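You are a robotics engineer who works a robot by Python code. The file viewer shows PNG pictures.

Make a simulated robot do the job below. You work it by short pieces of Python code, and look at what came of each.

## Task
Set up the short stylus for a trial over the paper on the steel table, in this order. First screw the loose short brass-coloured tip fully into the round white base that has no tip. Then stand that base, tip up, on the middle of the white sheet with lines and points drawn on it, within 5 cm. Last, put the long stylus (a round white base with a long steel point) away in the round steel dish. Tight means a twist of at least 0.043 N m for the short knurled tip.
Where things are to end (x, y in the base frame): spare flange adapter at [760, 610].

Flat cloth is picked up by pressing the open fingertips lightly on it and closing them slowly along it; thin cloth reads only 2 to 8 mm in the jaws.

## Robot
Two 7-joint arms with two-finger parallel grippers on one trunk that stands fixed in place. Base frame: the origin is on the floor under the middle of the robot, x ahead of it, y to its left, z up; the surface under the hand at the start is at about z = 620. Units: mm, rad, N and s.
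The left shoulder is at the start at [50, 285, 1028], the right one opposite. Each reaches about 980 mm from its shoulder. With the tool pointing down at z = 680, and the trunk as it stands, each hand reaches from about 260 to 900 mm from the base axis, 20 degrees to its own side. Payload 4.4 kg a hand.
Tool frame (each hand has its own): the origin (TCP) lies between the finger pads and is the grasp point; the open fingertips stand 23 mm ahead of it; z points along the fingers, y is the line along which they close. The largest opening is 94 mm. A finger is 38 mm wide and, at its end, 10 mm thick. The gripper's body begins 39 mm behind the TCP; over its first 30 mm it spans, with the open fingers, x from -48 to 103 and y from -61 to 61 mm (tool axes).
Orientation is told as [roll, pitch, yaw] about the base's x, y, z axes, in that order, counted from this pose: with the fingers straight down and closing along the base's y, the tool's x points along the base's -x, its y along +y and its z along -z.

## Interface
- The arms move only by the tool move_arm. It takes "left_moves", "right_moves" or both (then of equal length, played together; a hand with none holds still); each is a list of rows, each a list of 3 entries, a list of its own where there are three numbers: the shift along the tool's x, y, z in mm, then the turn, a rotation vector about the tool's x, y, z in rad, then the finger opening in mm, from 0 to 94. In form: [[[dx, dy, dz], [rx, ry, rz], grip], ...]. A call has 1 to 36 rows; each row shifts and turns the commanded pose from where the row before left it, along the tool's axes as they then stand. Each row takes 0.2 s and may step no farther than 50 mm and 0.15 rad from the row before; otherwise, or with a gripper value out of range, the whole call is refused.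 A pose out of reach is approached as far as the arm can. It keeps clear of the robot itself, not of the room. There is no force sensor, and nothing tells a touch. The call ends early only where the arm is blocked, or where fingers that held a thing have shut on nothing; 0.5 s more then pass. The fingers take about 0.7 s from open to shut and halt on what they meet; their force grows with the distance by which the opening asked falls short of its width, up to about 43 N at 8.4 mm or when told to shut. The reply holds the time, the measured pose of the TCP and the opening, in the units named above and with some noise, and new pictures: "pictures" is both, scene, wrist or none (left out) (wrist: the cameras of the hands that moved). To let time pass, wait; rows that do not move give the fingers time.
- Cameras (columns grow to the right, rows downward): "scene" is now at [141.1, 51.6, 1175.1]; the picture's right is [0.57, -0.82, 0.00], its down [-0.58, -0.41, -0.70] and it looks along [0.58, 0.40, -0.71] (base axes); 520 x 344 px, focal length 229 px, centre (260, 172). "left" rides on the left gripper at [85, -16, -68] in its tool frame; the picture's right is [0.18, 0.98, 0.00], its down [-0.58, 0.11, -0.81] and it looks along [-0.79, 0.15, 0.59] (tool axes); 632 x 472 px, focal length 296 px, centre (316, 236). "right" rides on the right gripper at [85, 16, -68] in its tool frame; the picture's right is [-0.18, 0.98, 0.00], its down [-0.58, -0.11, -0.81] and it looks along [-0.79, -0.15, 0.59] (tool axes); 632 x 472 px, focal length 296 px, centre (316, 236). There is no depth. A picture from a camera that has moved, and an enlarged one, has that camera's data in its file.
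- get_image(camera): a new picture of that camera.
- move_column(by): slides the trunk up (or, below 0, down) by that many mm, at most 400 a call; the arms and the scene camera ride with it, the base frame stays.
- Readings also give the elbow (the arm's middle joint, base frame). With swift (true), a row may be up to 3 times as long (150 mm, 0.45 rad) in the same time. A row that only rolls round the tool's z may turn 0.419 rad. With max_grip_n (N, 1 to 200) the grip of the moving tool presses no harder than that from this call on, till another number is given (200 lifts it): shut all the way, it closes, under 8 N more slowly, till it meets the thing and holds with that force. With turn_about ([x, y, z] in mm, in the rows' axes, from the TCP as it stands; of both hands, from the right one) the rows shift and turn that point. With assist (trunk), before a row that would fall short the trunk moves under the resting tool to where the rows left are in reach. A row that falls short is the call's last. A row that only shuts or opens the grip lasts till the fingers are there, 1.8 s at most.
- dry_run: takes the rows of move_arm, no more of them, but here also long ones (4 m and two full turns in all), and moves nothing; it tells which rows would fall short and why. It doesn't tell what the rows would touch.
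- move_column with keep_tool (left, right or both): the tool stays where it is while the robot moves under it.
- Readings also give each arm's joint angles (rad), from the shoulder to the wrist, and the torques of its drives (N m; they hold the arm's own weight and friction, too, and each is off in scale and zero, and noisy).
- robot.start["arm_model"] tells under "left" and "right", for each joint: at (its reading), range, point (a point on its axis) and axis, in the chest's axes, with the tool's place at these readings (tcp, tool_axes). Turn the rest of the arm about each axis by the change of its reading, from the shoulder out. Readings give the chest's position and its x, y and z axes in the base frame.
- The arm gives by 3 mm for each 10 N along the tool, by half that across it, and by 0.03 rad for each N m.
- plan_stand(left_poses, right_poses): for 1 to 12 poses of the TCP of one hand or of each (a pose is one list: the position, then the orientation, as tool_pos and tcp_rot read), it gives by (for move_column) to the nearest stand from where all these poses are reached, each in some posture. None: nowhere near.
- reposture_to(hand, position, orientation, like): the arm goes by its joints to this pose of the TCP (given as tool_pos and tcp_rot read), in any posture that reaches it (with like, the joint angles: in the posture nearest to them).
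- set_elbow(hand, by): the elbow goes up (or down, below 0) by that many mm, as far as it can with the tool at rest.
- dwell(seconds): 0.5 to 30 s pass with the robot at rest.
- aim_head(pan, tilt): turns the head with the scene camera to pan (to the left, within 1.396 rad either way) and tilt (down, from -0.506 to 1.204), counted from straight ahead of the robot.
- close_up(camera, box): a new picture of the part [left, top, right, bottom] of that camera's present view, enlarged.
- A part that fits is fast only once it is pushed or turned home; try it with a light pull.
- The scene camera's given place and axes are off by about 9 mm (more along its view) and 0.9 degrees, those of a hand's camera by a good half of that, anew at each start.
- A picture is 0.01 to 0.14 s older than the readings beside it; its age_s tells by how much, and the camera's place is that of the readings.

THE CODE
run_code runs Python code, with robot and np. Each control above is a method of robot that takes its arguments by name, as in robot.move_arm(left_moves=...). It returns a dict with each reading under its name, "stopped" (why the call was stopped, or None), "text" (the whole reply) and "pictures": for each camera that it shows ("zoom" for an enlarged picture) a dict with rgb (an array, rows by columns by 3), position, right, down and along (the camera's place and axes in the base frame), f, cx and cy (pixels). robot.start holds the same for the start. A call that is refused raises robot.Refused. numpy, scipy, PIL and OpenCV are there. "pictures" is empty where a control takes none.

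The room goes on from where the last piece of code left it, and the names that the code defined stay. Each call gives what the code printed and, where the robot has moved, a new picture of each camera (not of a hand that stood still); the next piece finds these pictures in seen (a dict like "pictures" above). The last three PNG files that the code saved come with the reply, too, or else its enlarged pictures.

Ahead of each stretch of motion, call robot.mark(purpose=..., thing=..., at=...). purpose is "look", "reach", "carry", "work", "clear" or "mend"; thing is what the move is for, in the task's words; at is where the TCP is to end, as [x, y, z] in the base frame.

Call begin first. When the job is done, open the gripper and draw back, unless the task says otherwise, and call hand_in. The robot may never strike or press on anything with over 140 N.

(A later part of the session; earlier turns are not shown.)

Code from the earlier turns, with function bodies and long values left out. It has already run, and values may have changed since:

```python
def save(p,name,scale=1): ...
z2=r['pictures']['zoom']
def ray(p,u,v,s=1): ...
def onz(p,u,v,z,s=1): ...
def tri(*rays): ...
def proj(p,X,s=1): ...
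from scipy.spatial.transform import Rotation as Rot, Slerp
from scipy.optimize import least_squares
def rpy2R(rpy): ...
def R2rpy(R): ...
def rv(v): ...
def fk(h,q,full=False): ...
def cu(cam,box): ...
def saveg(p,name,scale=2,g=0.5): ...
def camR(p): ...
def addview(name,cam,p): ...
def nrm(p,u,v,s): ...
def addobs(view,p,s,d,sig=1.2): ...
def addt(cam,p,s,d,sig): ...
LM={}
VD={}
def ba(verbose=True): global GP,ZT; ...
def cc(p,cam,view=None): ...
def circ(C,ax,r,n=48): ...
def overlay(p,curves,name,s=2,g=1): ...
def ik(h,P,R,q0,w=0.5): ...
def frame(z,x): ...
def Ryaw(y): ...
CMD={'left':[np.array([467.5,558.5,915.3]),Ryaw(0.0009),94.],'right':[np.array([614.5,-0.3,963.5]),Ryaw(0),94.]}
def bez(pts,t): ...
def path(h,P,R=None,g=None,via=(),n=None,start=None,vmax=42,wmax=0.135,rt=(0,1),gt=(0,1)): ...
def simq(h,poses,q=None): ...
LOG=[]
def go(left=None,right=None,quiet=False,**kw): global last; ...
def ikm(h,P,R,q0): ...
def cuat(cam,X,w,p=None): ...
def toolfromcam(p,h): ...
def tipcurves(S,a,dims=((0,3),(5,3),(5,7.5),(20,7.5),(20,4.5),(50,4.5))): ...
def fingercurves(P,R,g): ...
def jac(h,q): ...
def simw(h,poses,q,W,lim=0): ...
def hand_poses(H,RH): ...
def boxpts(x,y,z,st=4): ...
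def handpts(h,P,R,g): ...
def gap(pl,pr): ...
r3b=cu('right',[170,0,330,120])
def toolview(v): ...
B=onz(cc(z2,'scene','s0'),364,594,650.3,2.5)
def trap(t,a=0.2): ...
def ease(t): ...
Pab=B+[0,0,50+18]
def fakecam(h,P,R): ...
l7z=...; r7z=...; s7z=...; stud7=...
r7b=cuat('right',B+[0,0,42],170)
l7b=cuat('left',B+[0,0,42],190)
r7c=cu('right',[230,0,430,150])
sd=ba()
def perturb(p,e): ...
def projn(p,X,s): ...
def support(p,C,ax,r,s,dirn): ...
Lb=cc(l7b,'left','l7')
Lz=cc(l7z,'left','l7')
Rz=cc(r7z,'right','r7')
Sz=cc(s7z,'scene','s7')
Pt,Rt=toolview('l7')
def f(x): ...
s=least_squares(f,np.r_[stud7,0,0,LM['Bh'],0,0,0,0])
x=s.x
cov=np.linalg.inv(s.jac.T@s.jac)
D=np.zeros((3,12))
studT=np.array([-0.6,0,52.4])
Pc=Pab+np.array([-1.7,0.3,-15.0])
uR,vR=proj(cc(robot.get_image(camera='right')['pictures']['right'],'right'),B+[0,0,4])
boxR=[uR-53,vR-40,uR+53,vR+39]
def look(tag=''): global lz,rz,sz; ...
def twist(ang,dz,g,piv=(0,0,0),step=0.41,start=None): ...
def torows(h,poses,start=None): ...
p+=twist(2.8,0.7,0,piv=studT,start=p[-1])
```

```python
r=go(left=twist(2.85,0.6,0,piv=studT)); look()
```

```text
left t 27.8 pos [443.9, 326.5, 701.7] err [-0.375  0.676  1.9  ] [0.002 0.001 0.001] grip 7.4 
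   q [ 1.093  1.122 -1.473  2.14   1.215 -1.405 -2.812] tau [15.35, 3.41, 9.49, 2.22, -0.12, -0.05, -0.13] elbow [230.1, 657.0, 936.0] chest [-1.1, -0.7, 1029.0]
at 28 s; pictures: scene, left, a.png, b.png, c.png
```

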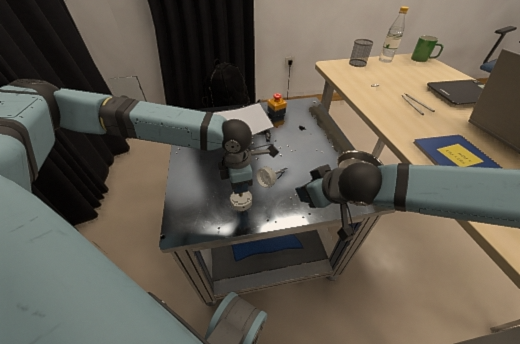

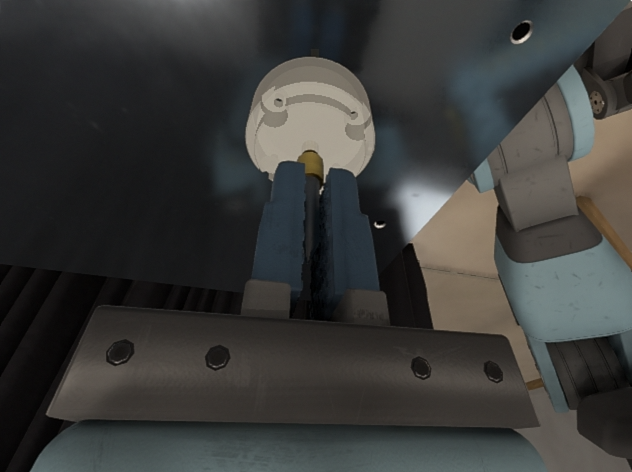

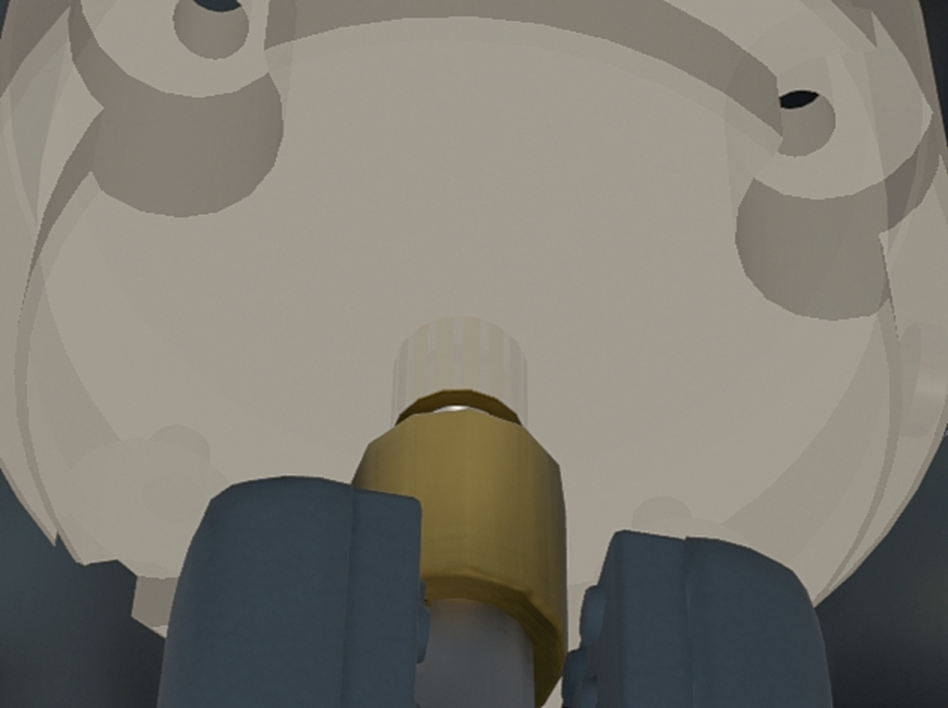

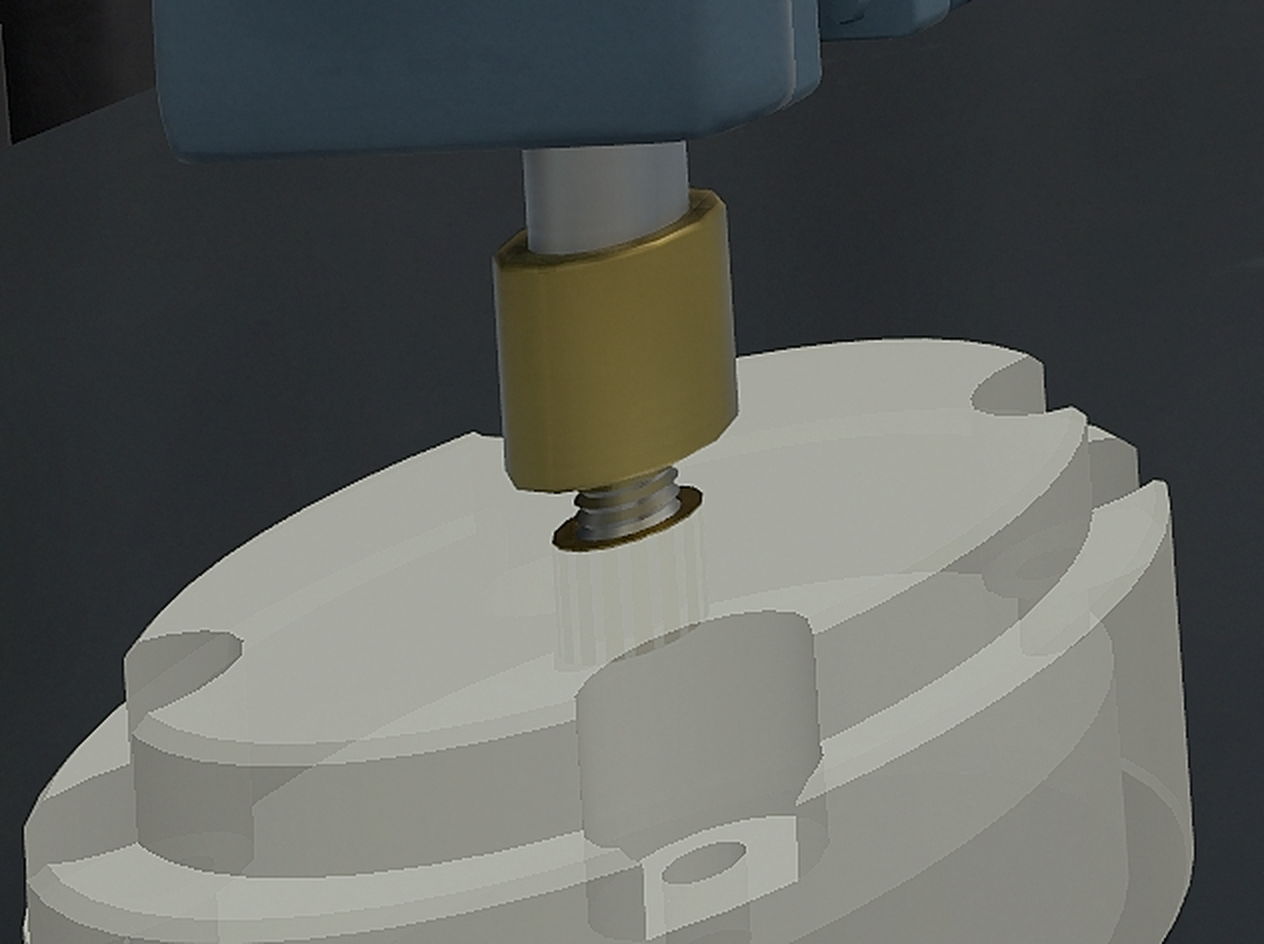

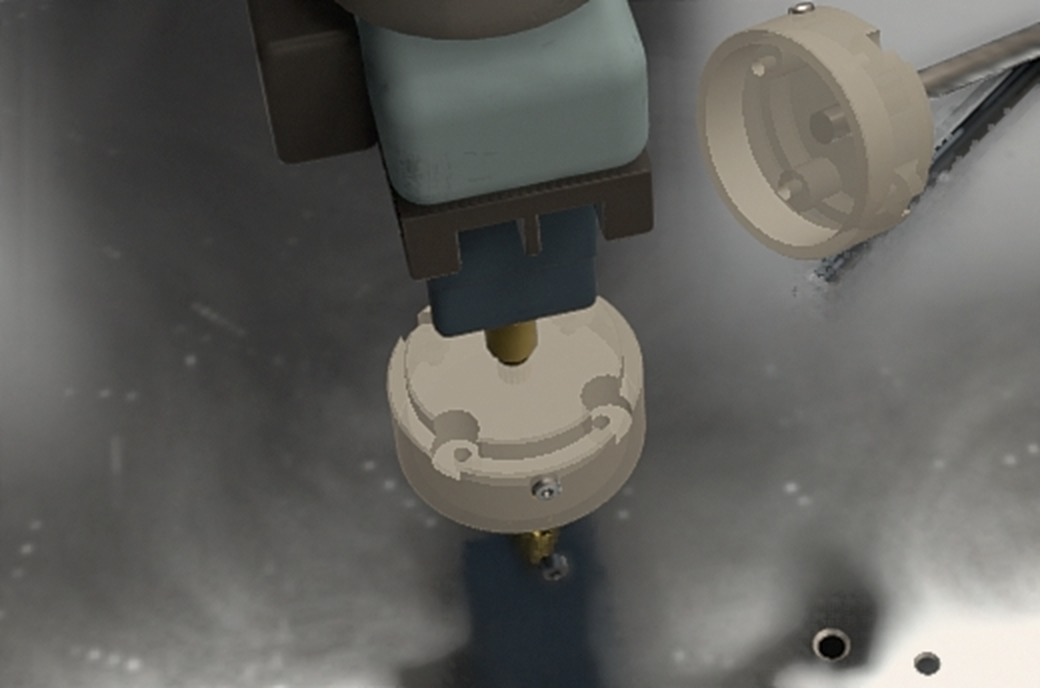

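```python
P,R,_=CMD['left']; C=P+R@studT
robot.mark(purpose='work',thing='short brass-coloured tip',at=[round(C[0],1),round(C[1],1),685.0])
back=twist(-5.68,0,26); n=len(back); tgt=np.array([C[0],C[1],685.0])
back=[(P+(tgt-P)*ease((i+1)/n),b[1],26) for i,b in enumerate(back)]
r=go(left=[(P,R,26)]+back); look()
```

```text
left t 31.5 pos [445.6, 326.1, 684.7] err [ 1.78  -0.114 -0.3  ] [ 0.     0.006 -0.002] grip 25.7 
   q [ 0.658  1.045 -0.997  2.119  1.093 -1.573  2.775] tau [15.64, 9.37, 11.48, 4.1, -0.08, -0.2, -0.14] elbow [198.0, 638.9, 857.2] chest [-0.8, -0.6, 1029.2]
at 31 s; pictures: scene, left, a.png, b.png, c.png
```

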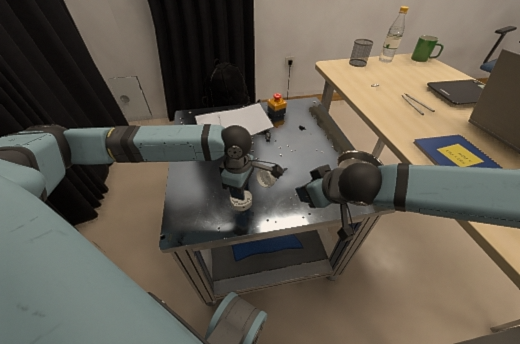

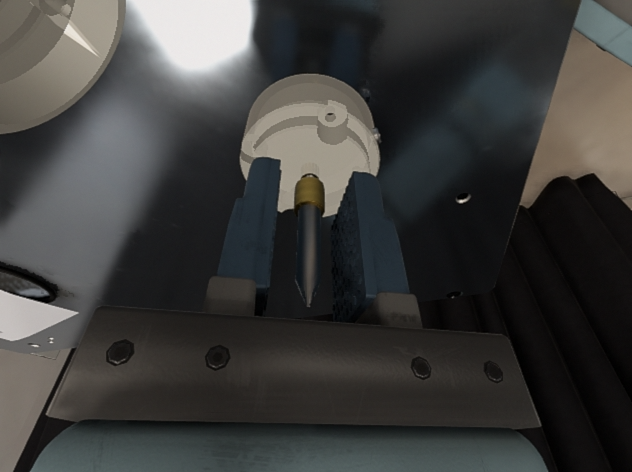

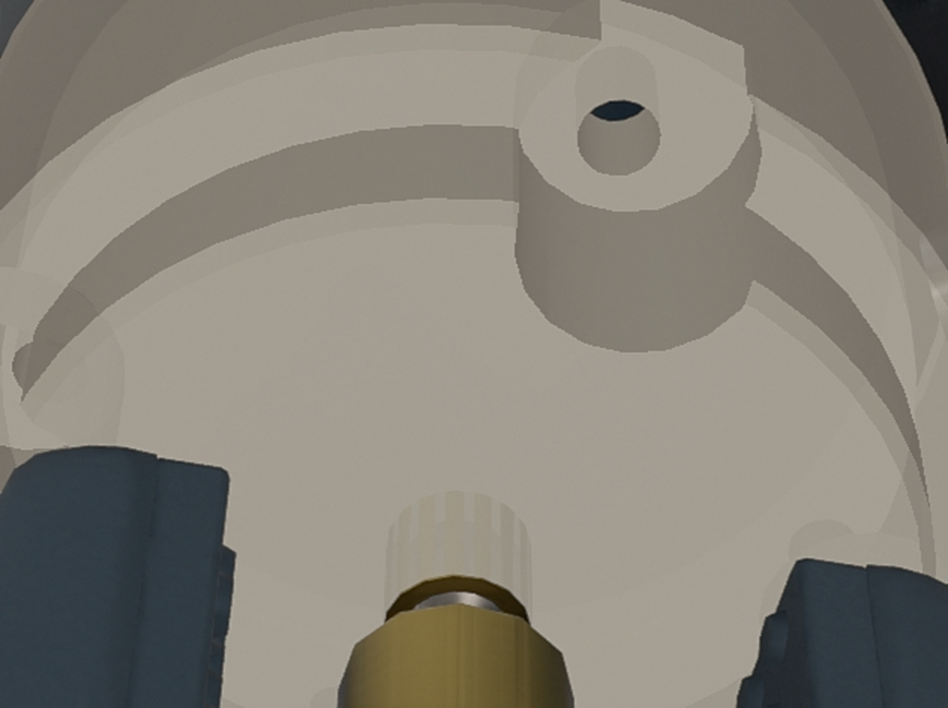

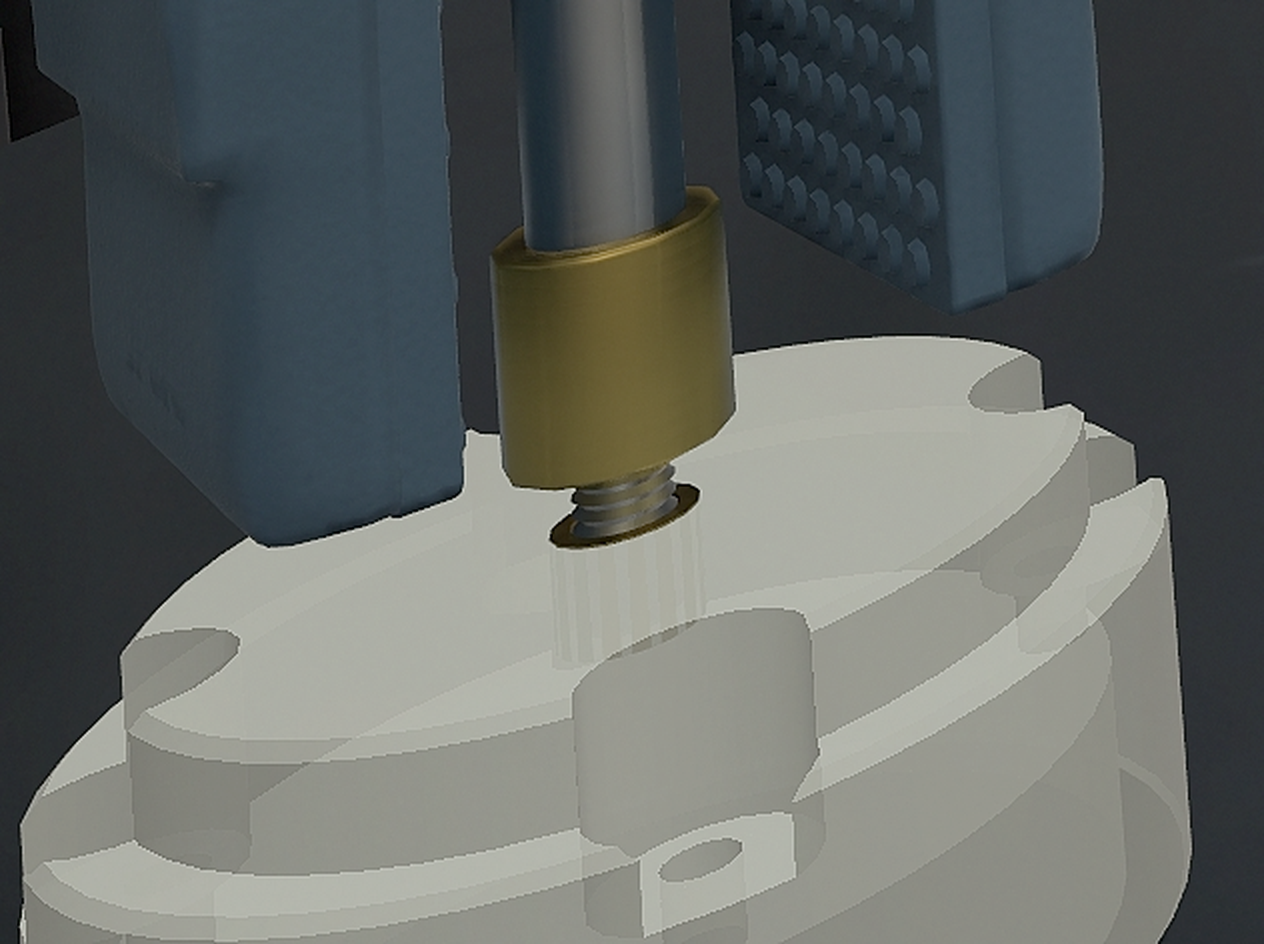

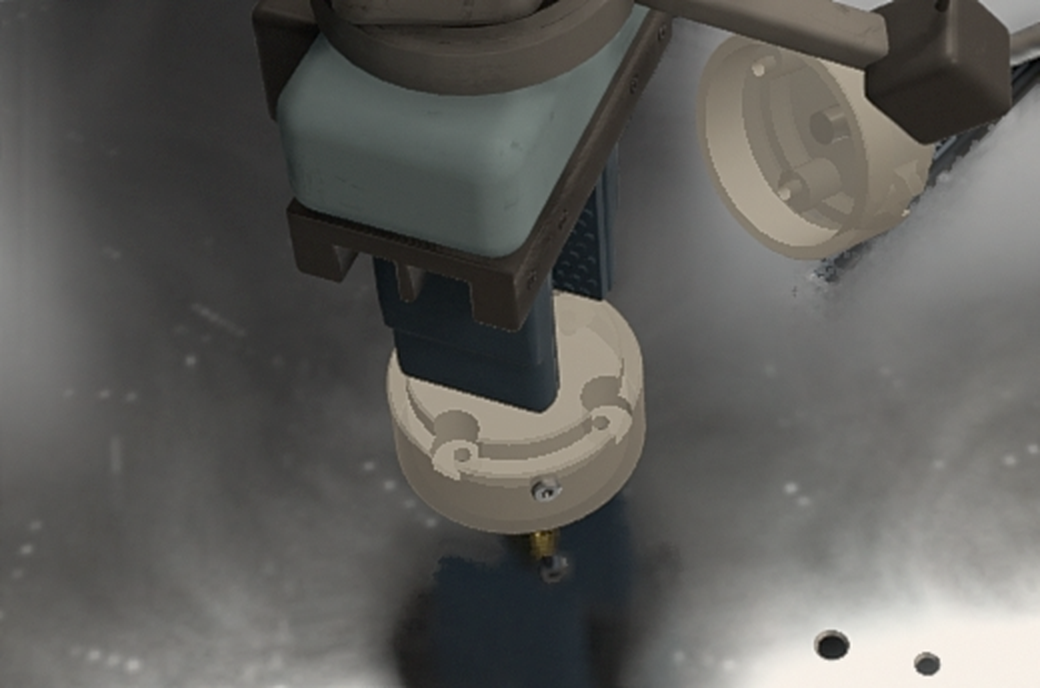

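```python
def toolcam(p,h='left'):
    q=fakecam(h,np.zeros(3),np.eye(3)); q.update(f=p['f'],cx=p['cx'],cy=p['cy'],rgb=p['rgb']); return q
tc=toolcam(seen['left']); print('point in tool',onz(tc,308.3,307.5,-25))
def look(tag=''):
    global lz,rz,sz
    lz=cu('left',[232,110,392,230]); rz=cu('right',boxR); sz=cu('scene',[198,166,285,224])
    saveg(lz,'a.png',1,0.8); save({'rgb':(255*(rz['rgb'][::-1,::-1]/255.)**0.75)},'b.png',2); saveg(sz,'c.png',2,0.8)
def stroke(ang=5.68,press=2.2,piv=(0,0,0),step=0.41):
    P,R,_=CMD['left']; tw=twist(ang,ang/6.283,0,piv=piv,step=step)
    return [(P,R,0)]+[(p-[0,0,press*min(1,(i+1)/1.0)],r_,0) for i,(p,r_,g) in enumerate(tw)]
piv=np.array([np.clip(onz(tc,308.3,307.5,-25)[0],-0.6,0.6),0,0])
r=go(left=stroke(piv=piv),max_grip_n=25); look()
```

```text
point in tool [  0.206   0.511 -25.   ]
Traceback (most recent call last):
  File "code31", line 13, in <module>
    r=go(left=stroke(piv=piv),max_grip_n=25); look()
  File "code9", line 48, in go
    last=r=robot.move_arm(**a,**kw)
           ~~~~~~~~~~~~~~^^^^^^^^^^
Refused: row 2 steps farther than a row can; nothing moved
at 31 s; pictures: scene
```

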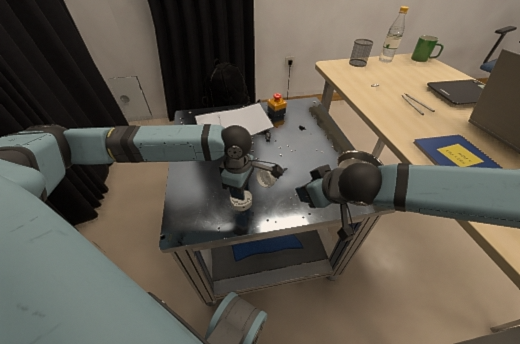

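```python
def stroke(ang=5.68,press=2.2,piv=(0,0,0),step=0.41,start=None):
    P,R,_=start or CMD['left']; a=(P-[0,0,press],R,0)
    return [(P,R,0),a]+twist(ang,ang/6.283,0,piv=piv,step=step,start=a)
r=go(left=stroke(),max_grip_n=25); look()
```

```text
left t 35.5 pos [444.6, 326.3, 683.8] err [0.78  0.086 1.904] [ 0.002 -0.001 -0.001] grip 11.2 
   q [ 1.105  1.112 -1.531  2.119  1.19  -1.36  -2.806] tau [14.8, 3.17, 9.3, 2.36, -0.14, -0.14, -0.08] elbow [233.1, 652.4, 937.1] chest [-1.2, -0.8, 1028.9]
at 36 s; pictures: scene, left, a.png, b.png, c.png
```

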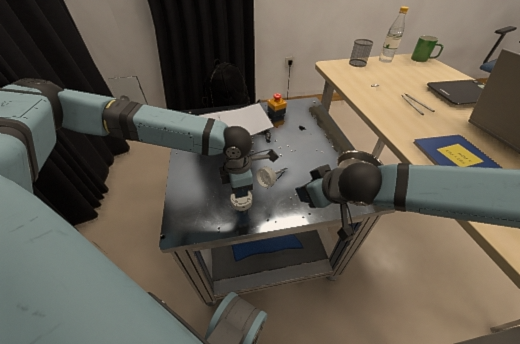

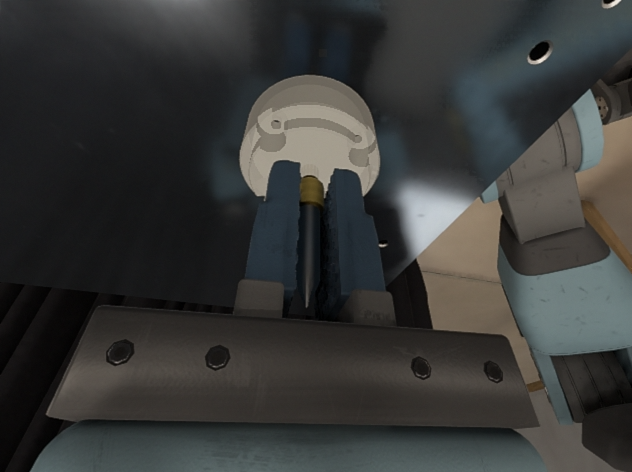

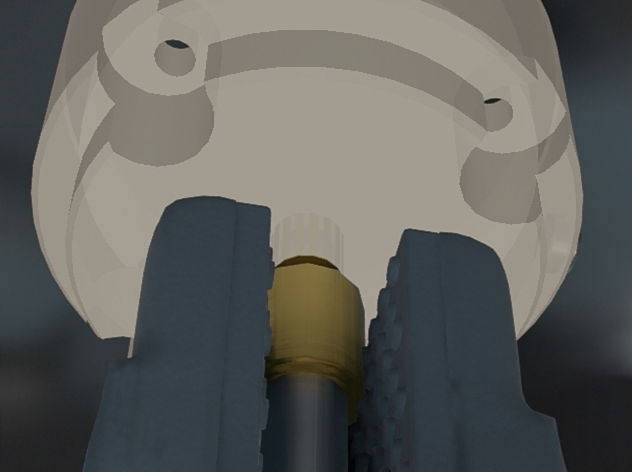

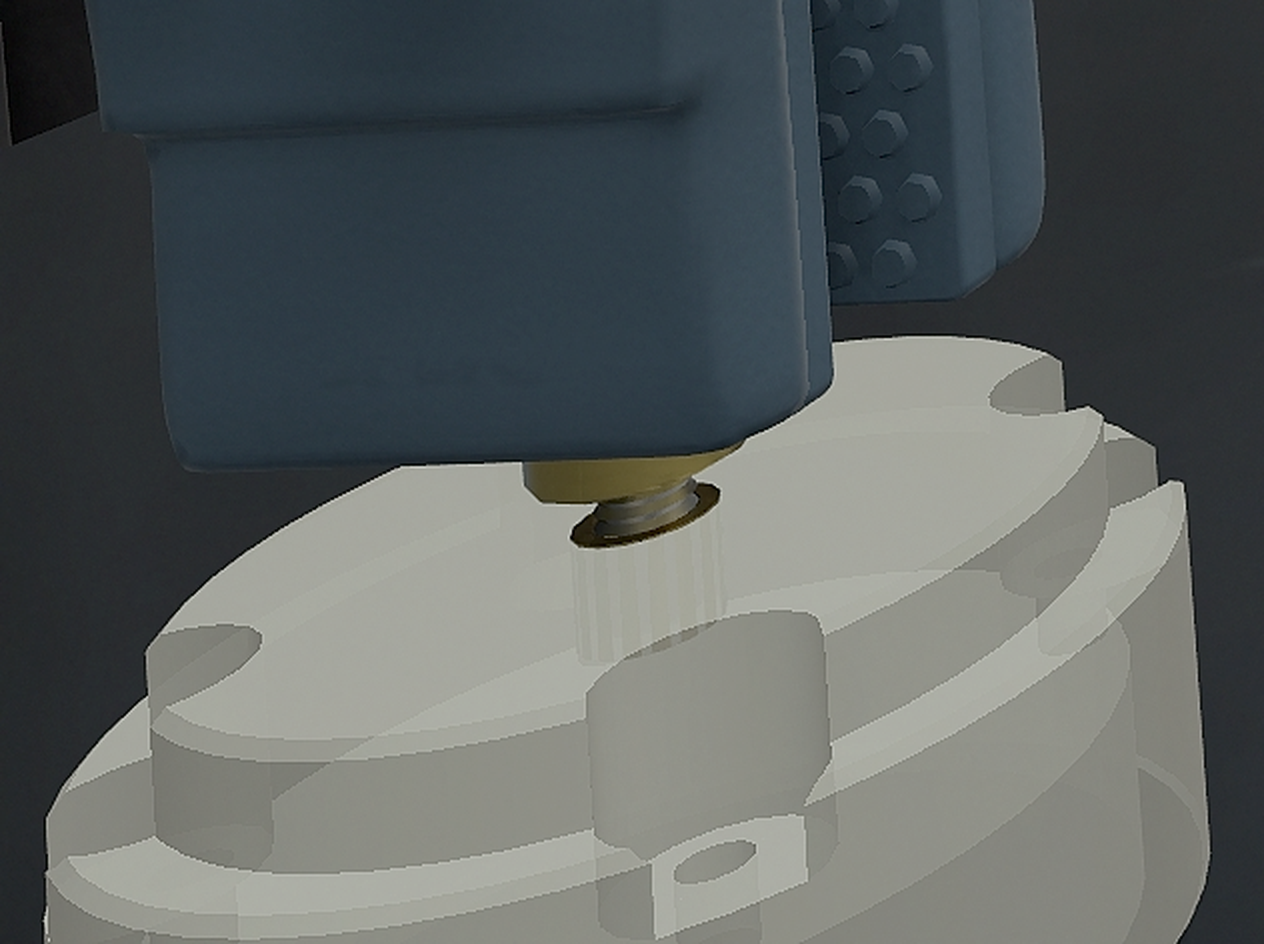

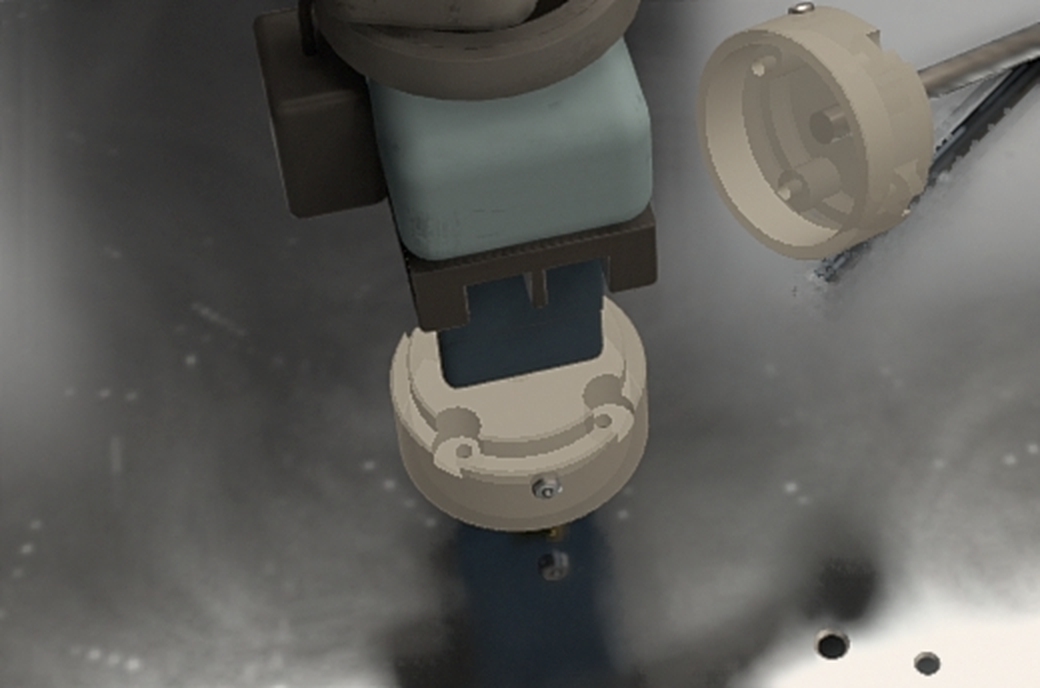

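```python
def rewind(ang=5.68,lift=2.2,dxy=(0,0)):
    P,R,_=CMD['left']; back=twist(-ang,0,24); n=len(back); d=np.array([*dxy,lift])
    return [(P,R,24)]+[(P+d*(i+1)/n,b[1],24) for i,b in enumerate(back)]
for k in range(2):
    b=rewind(); r=go(left=b+stroke(start=b[-1]))
    if r['stopped']: break
look()
```

```text
left t 43.4 pos [444.8, 326.2, 683.1] err [ 0.98  -0.014  2.108] [ 0.    -0.001 -0.003] grip 11.3 
   q [ 1.112  1.115 -1.539  2.119  1.196 -1.356 -2.812] tau [15.63, 4.16, 9.86, 2.28, -0.31, -0.21, -0.16] elbow [229.7, 653.8, 939.9] chest [-0.1, 0.1, 1027.2]
left t 51.3 pos [443.9, 325.3, 682.0] err [ 0.08  -0.914  1.912] [ 0.002 -0.001  0.003] grip 11.3 
   q [ 1.098  1.112 -1.531  2.117  1.185 -1.358 -2.805] tau [14.46, 4.08, 9.2, 1.9, -0.2, -0.18, -0.16] elbow [231.1, 656.5, 935.4] chest [-0.8, 0.2, 1027.9]
at 51 s; pictures: scene, a.png, b.png, c.png
```

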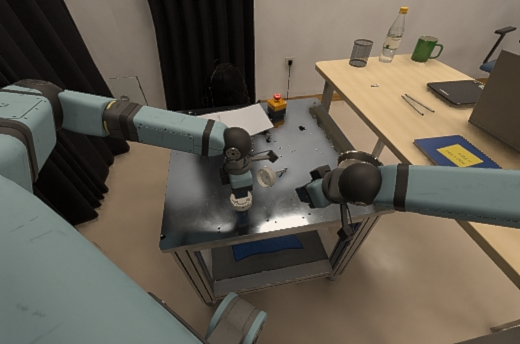

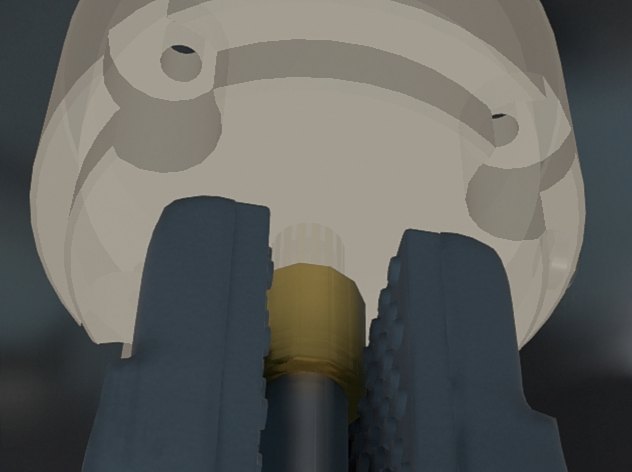

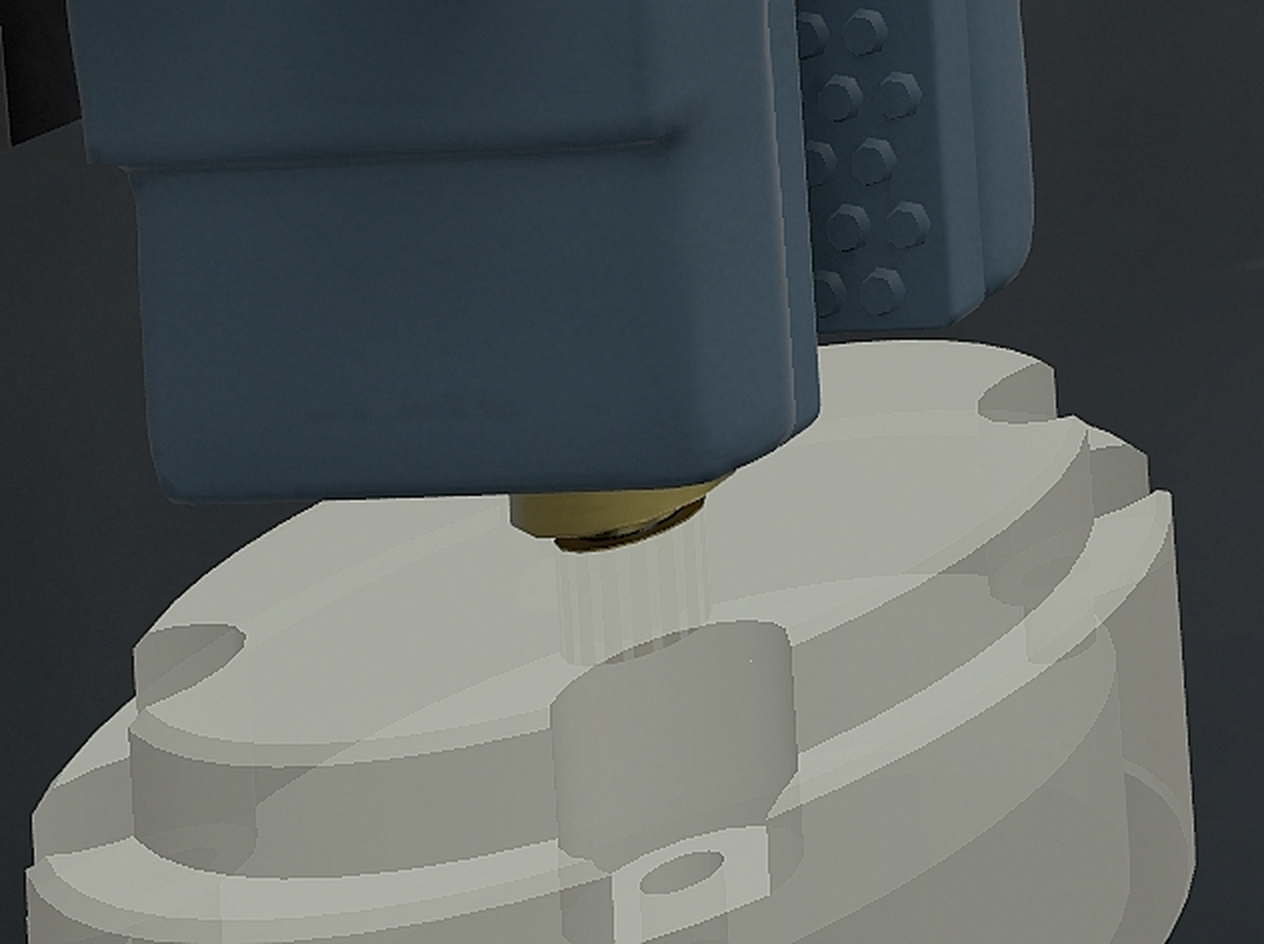

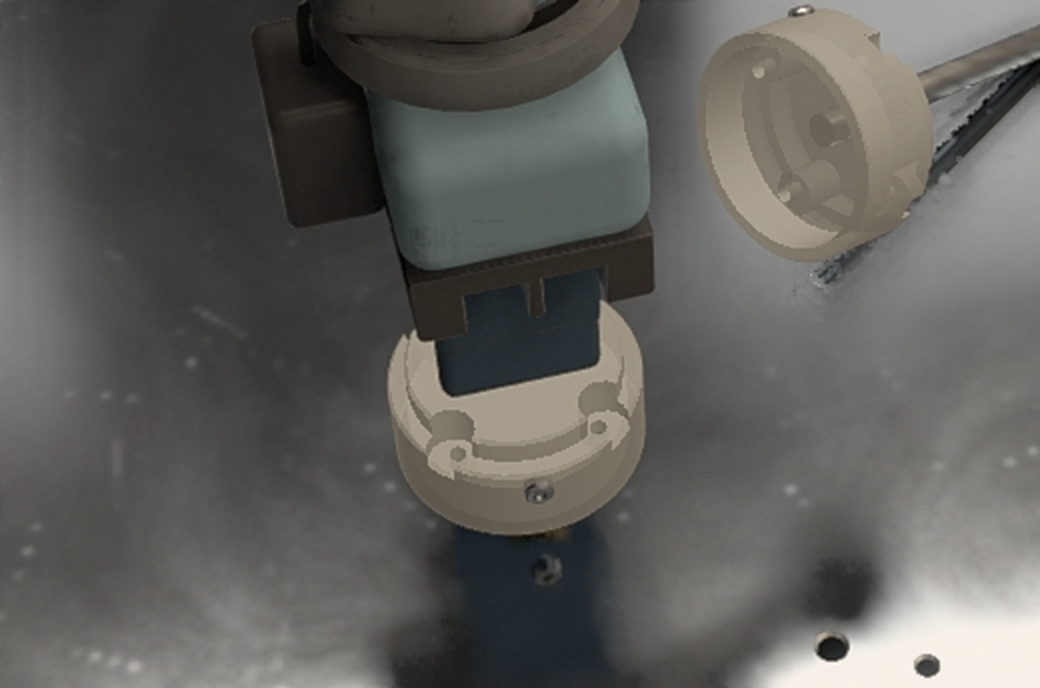

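```python
b=rewind(); r=go(left=b+stroke(start=b[-1])); look()
print([ (l[0]['left_joint torques'][6]) for l in LOG])
```

```text
left t 59.2 pos [445.2, 325.1, 682.6] err [ 1.38  -1.114  3.416] [ 0.001 -0.002 -0.003] grip 11.2 
   q [ 1.108  1.11  -1.541  2.115  1.187 -1.353 -2.81 ] tau [15.35, 4.45, 10.23, 1.62, -0.16, -0.13, -0.12] elbow [233.5, 651.5, 935.5] chest [-0.6, -0.1, 1027.8]
[-0.04, -0.11, -0.12, -0.07, -0.08, -0.01, -0.07, -0.15, -0.07, -0.13, -0.14, -0.08, -0.16, -0.16, -0.12]
at 59 s; pictures: scene, a.png, b.png, c.png
```

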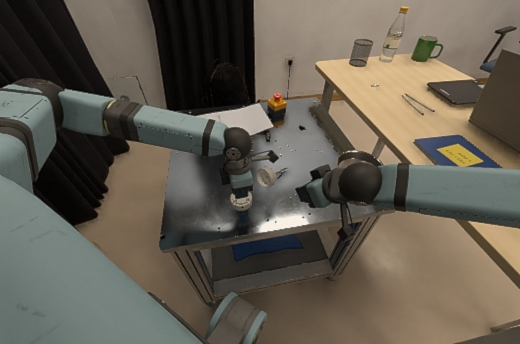

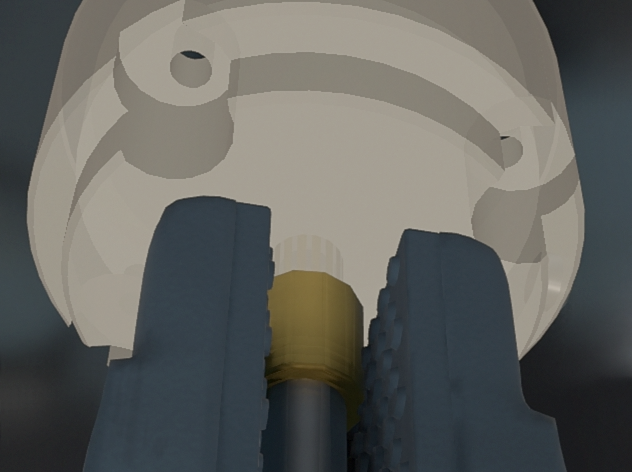

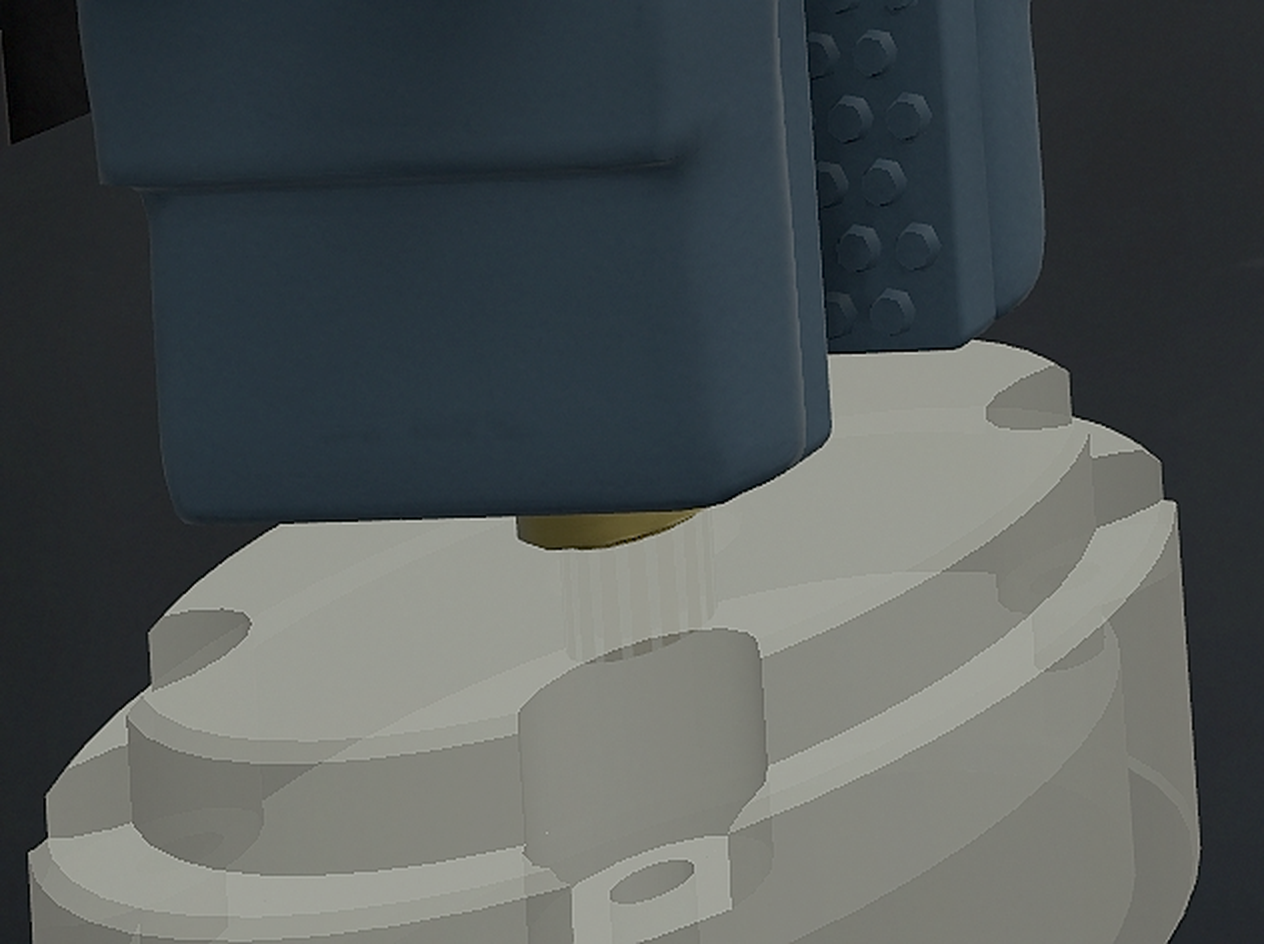

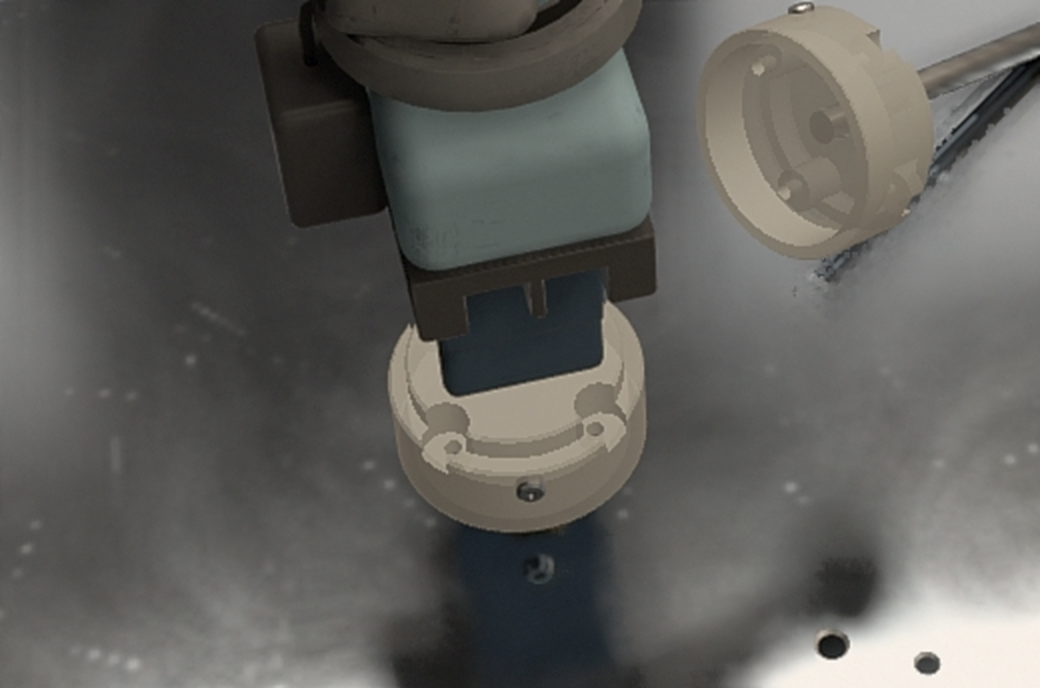

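```python
sz_before=sz
b=rewind(lift=2.6); r=go(left=b+stroke(ang=3.2,press=3.7,step=0.3,start=b[-1]),max_grip_n=30); look()
```

```text
left t 66.4 pos [443.9, 326.4, 679.9] err [0.08  0.186 2.325] [-0.004 -0.001  0.004] grip 11.7 
   q [ 0.935  1.103 -1.342  2.114  1.155 -1.421 -0.356] tau [14.15, 6.01, 9.32, 2.37, -0.32, -0.22, -0.06] elbow [220.3, 650.5, 909.9] chest [-0.7, -0.3, 1028.3]
at 66 s; pictures: scene, left, a.png, b.png, c.png
```

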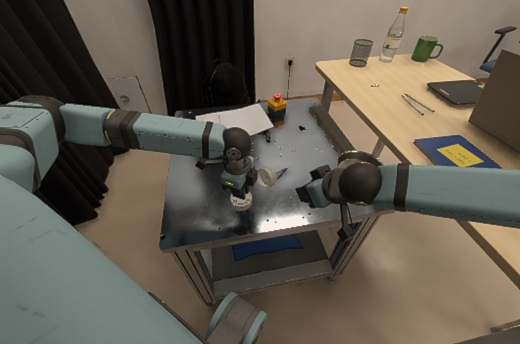

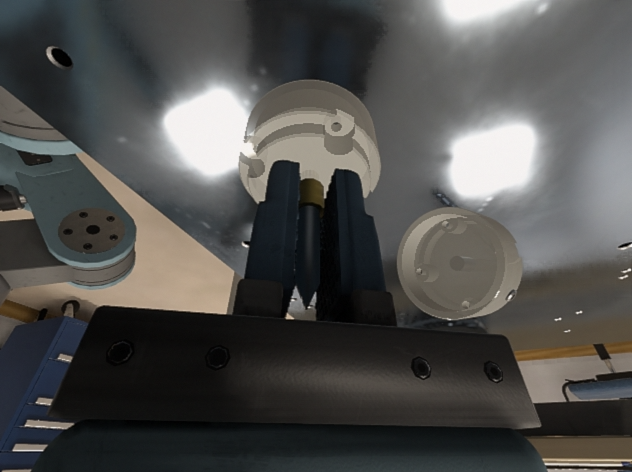

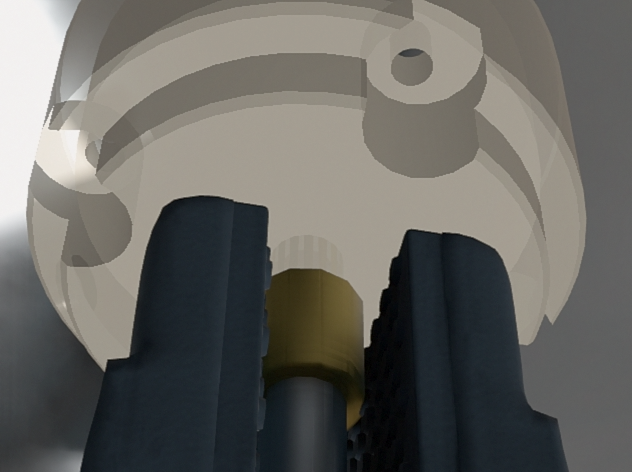

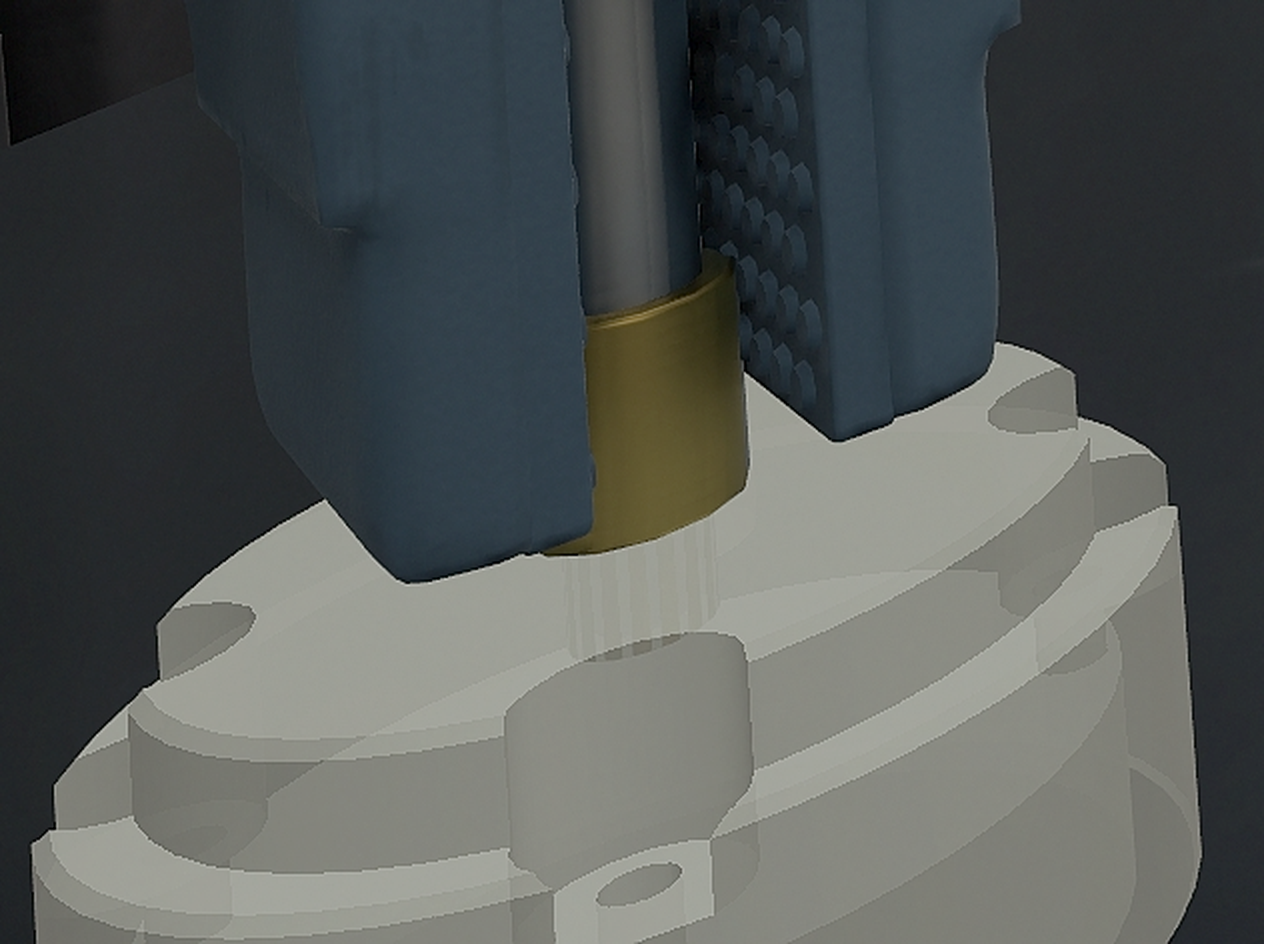

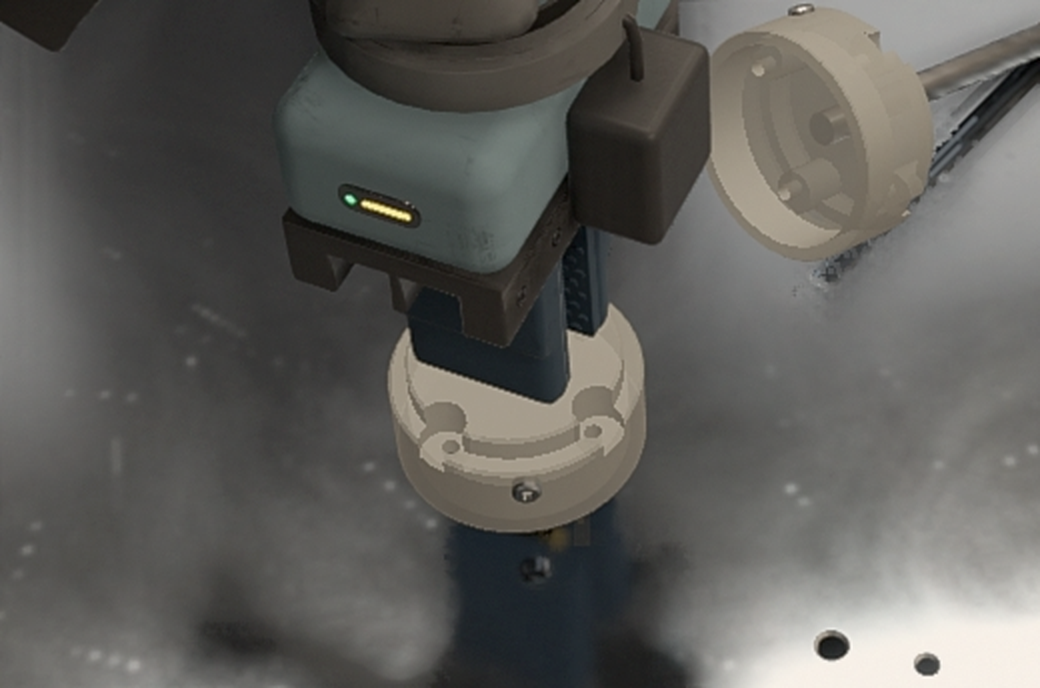

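```python
def snap(): return dict(l=cu('left',[258,150,364,229]),r=cu('right',boxR),s=cu('scene',[198,166,285,224]))
def cmp(A,B_):
    for k,nm in (('l','a.png'),('r','b.png'),('s','c.png')):
        a,b=A[k]['rgb'],B_[k]['rgb']
        if k=='r': a,b=a[::-1,::-1],b[::-1,::-1]
        if k=='l': a,b=a[80:400,170:470],b[80:400,170:470]
        save({'rgb':255*(np.hstack([a,b])/255.)**0.7},nm,2.4 if k=='l' else 1.25)
A=snap()
r=go(left=twist(0.785,0.5,0,step=0.2)); A2=snap(); cmp(A,A2)
```

```text
left t 67.6 pos [444.0, 326.1, 680.3] err [ 0.18  -0.114  3.225] [-0.001 -0.003 -0.002] grip 11.7 
   q [ 1.     1.108 -1.421  2.115  1.164 -1.391 -1.133] tau [15.49, 6.66, 9.69, 1.55, -0.27, -0.28, -0.16] elbow [220.7, 651.7, 918.2] chest [-0.6, -0.2, 1027.9]
at 68 s; pictures: scene, left, a.png, b.png, c.png
```

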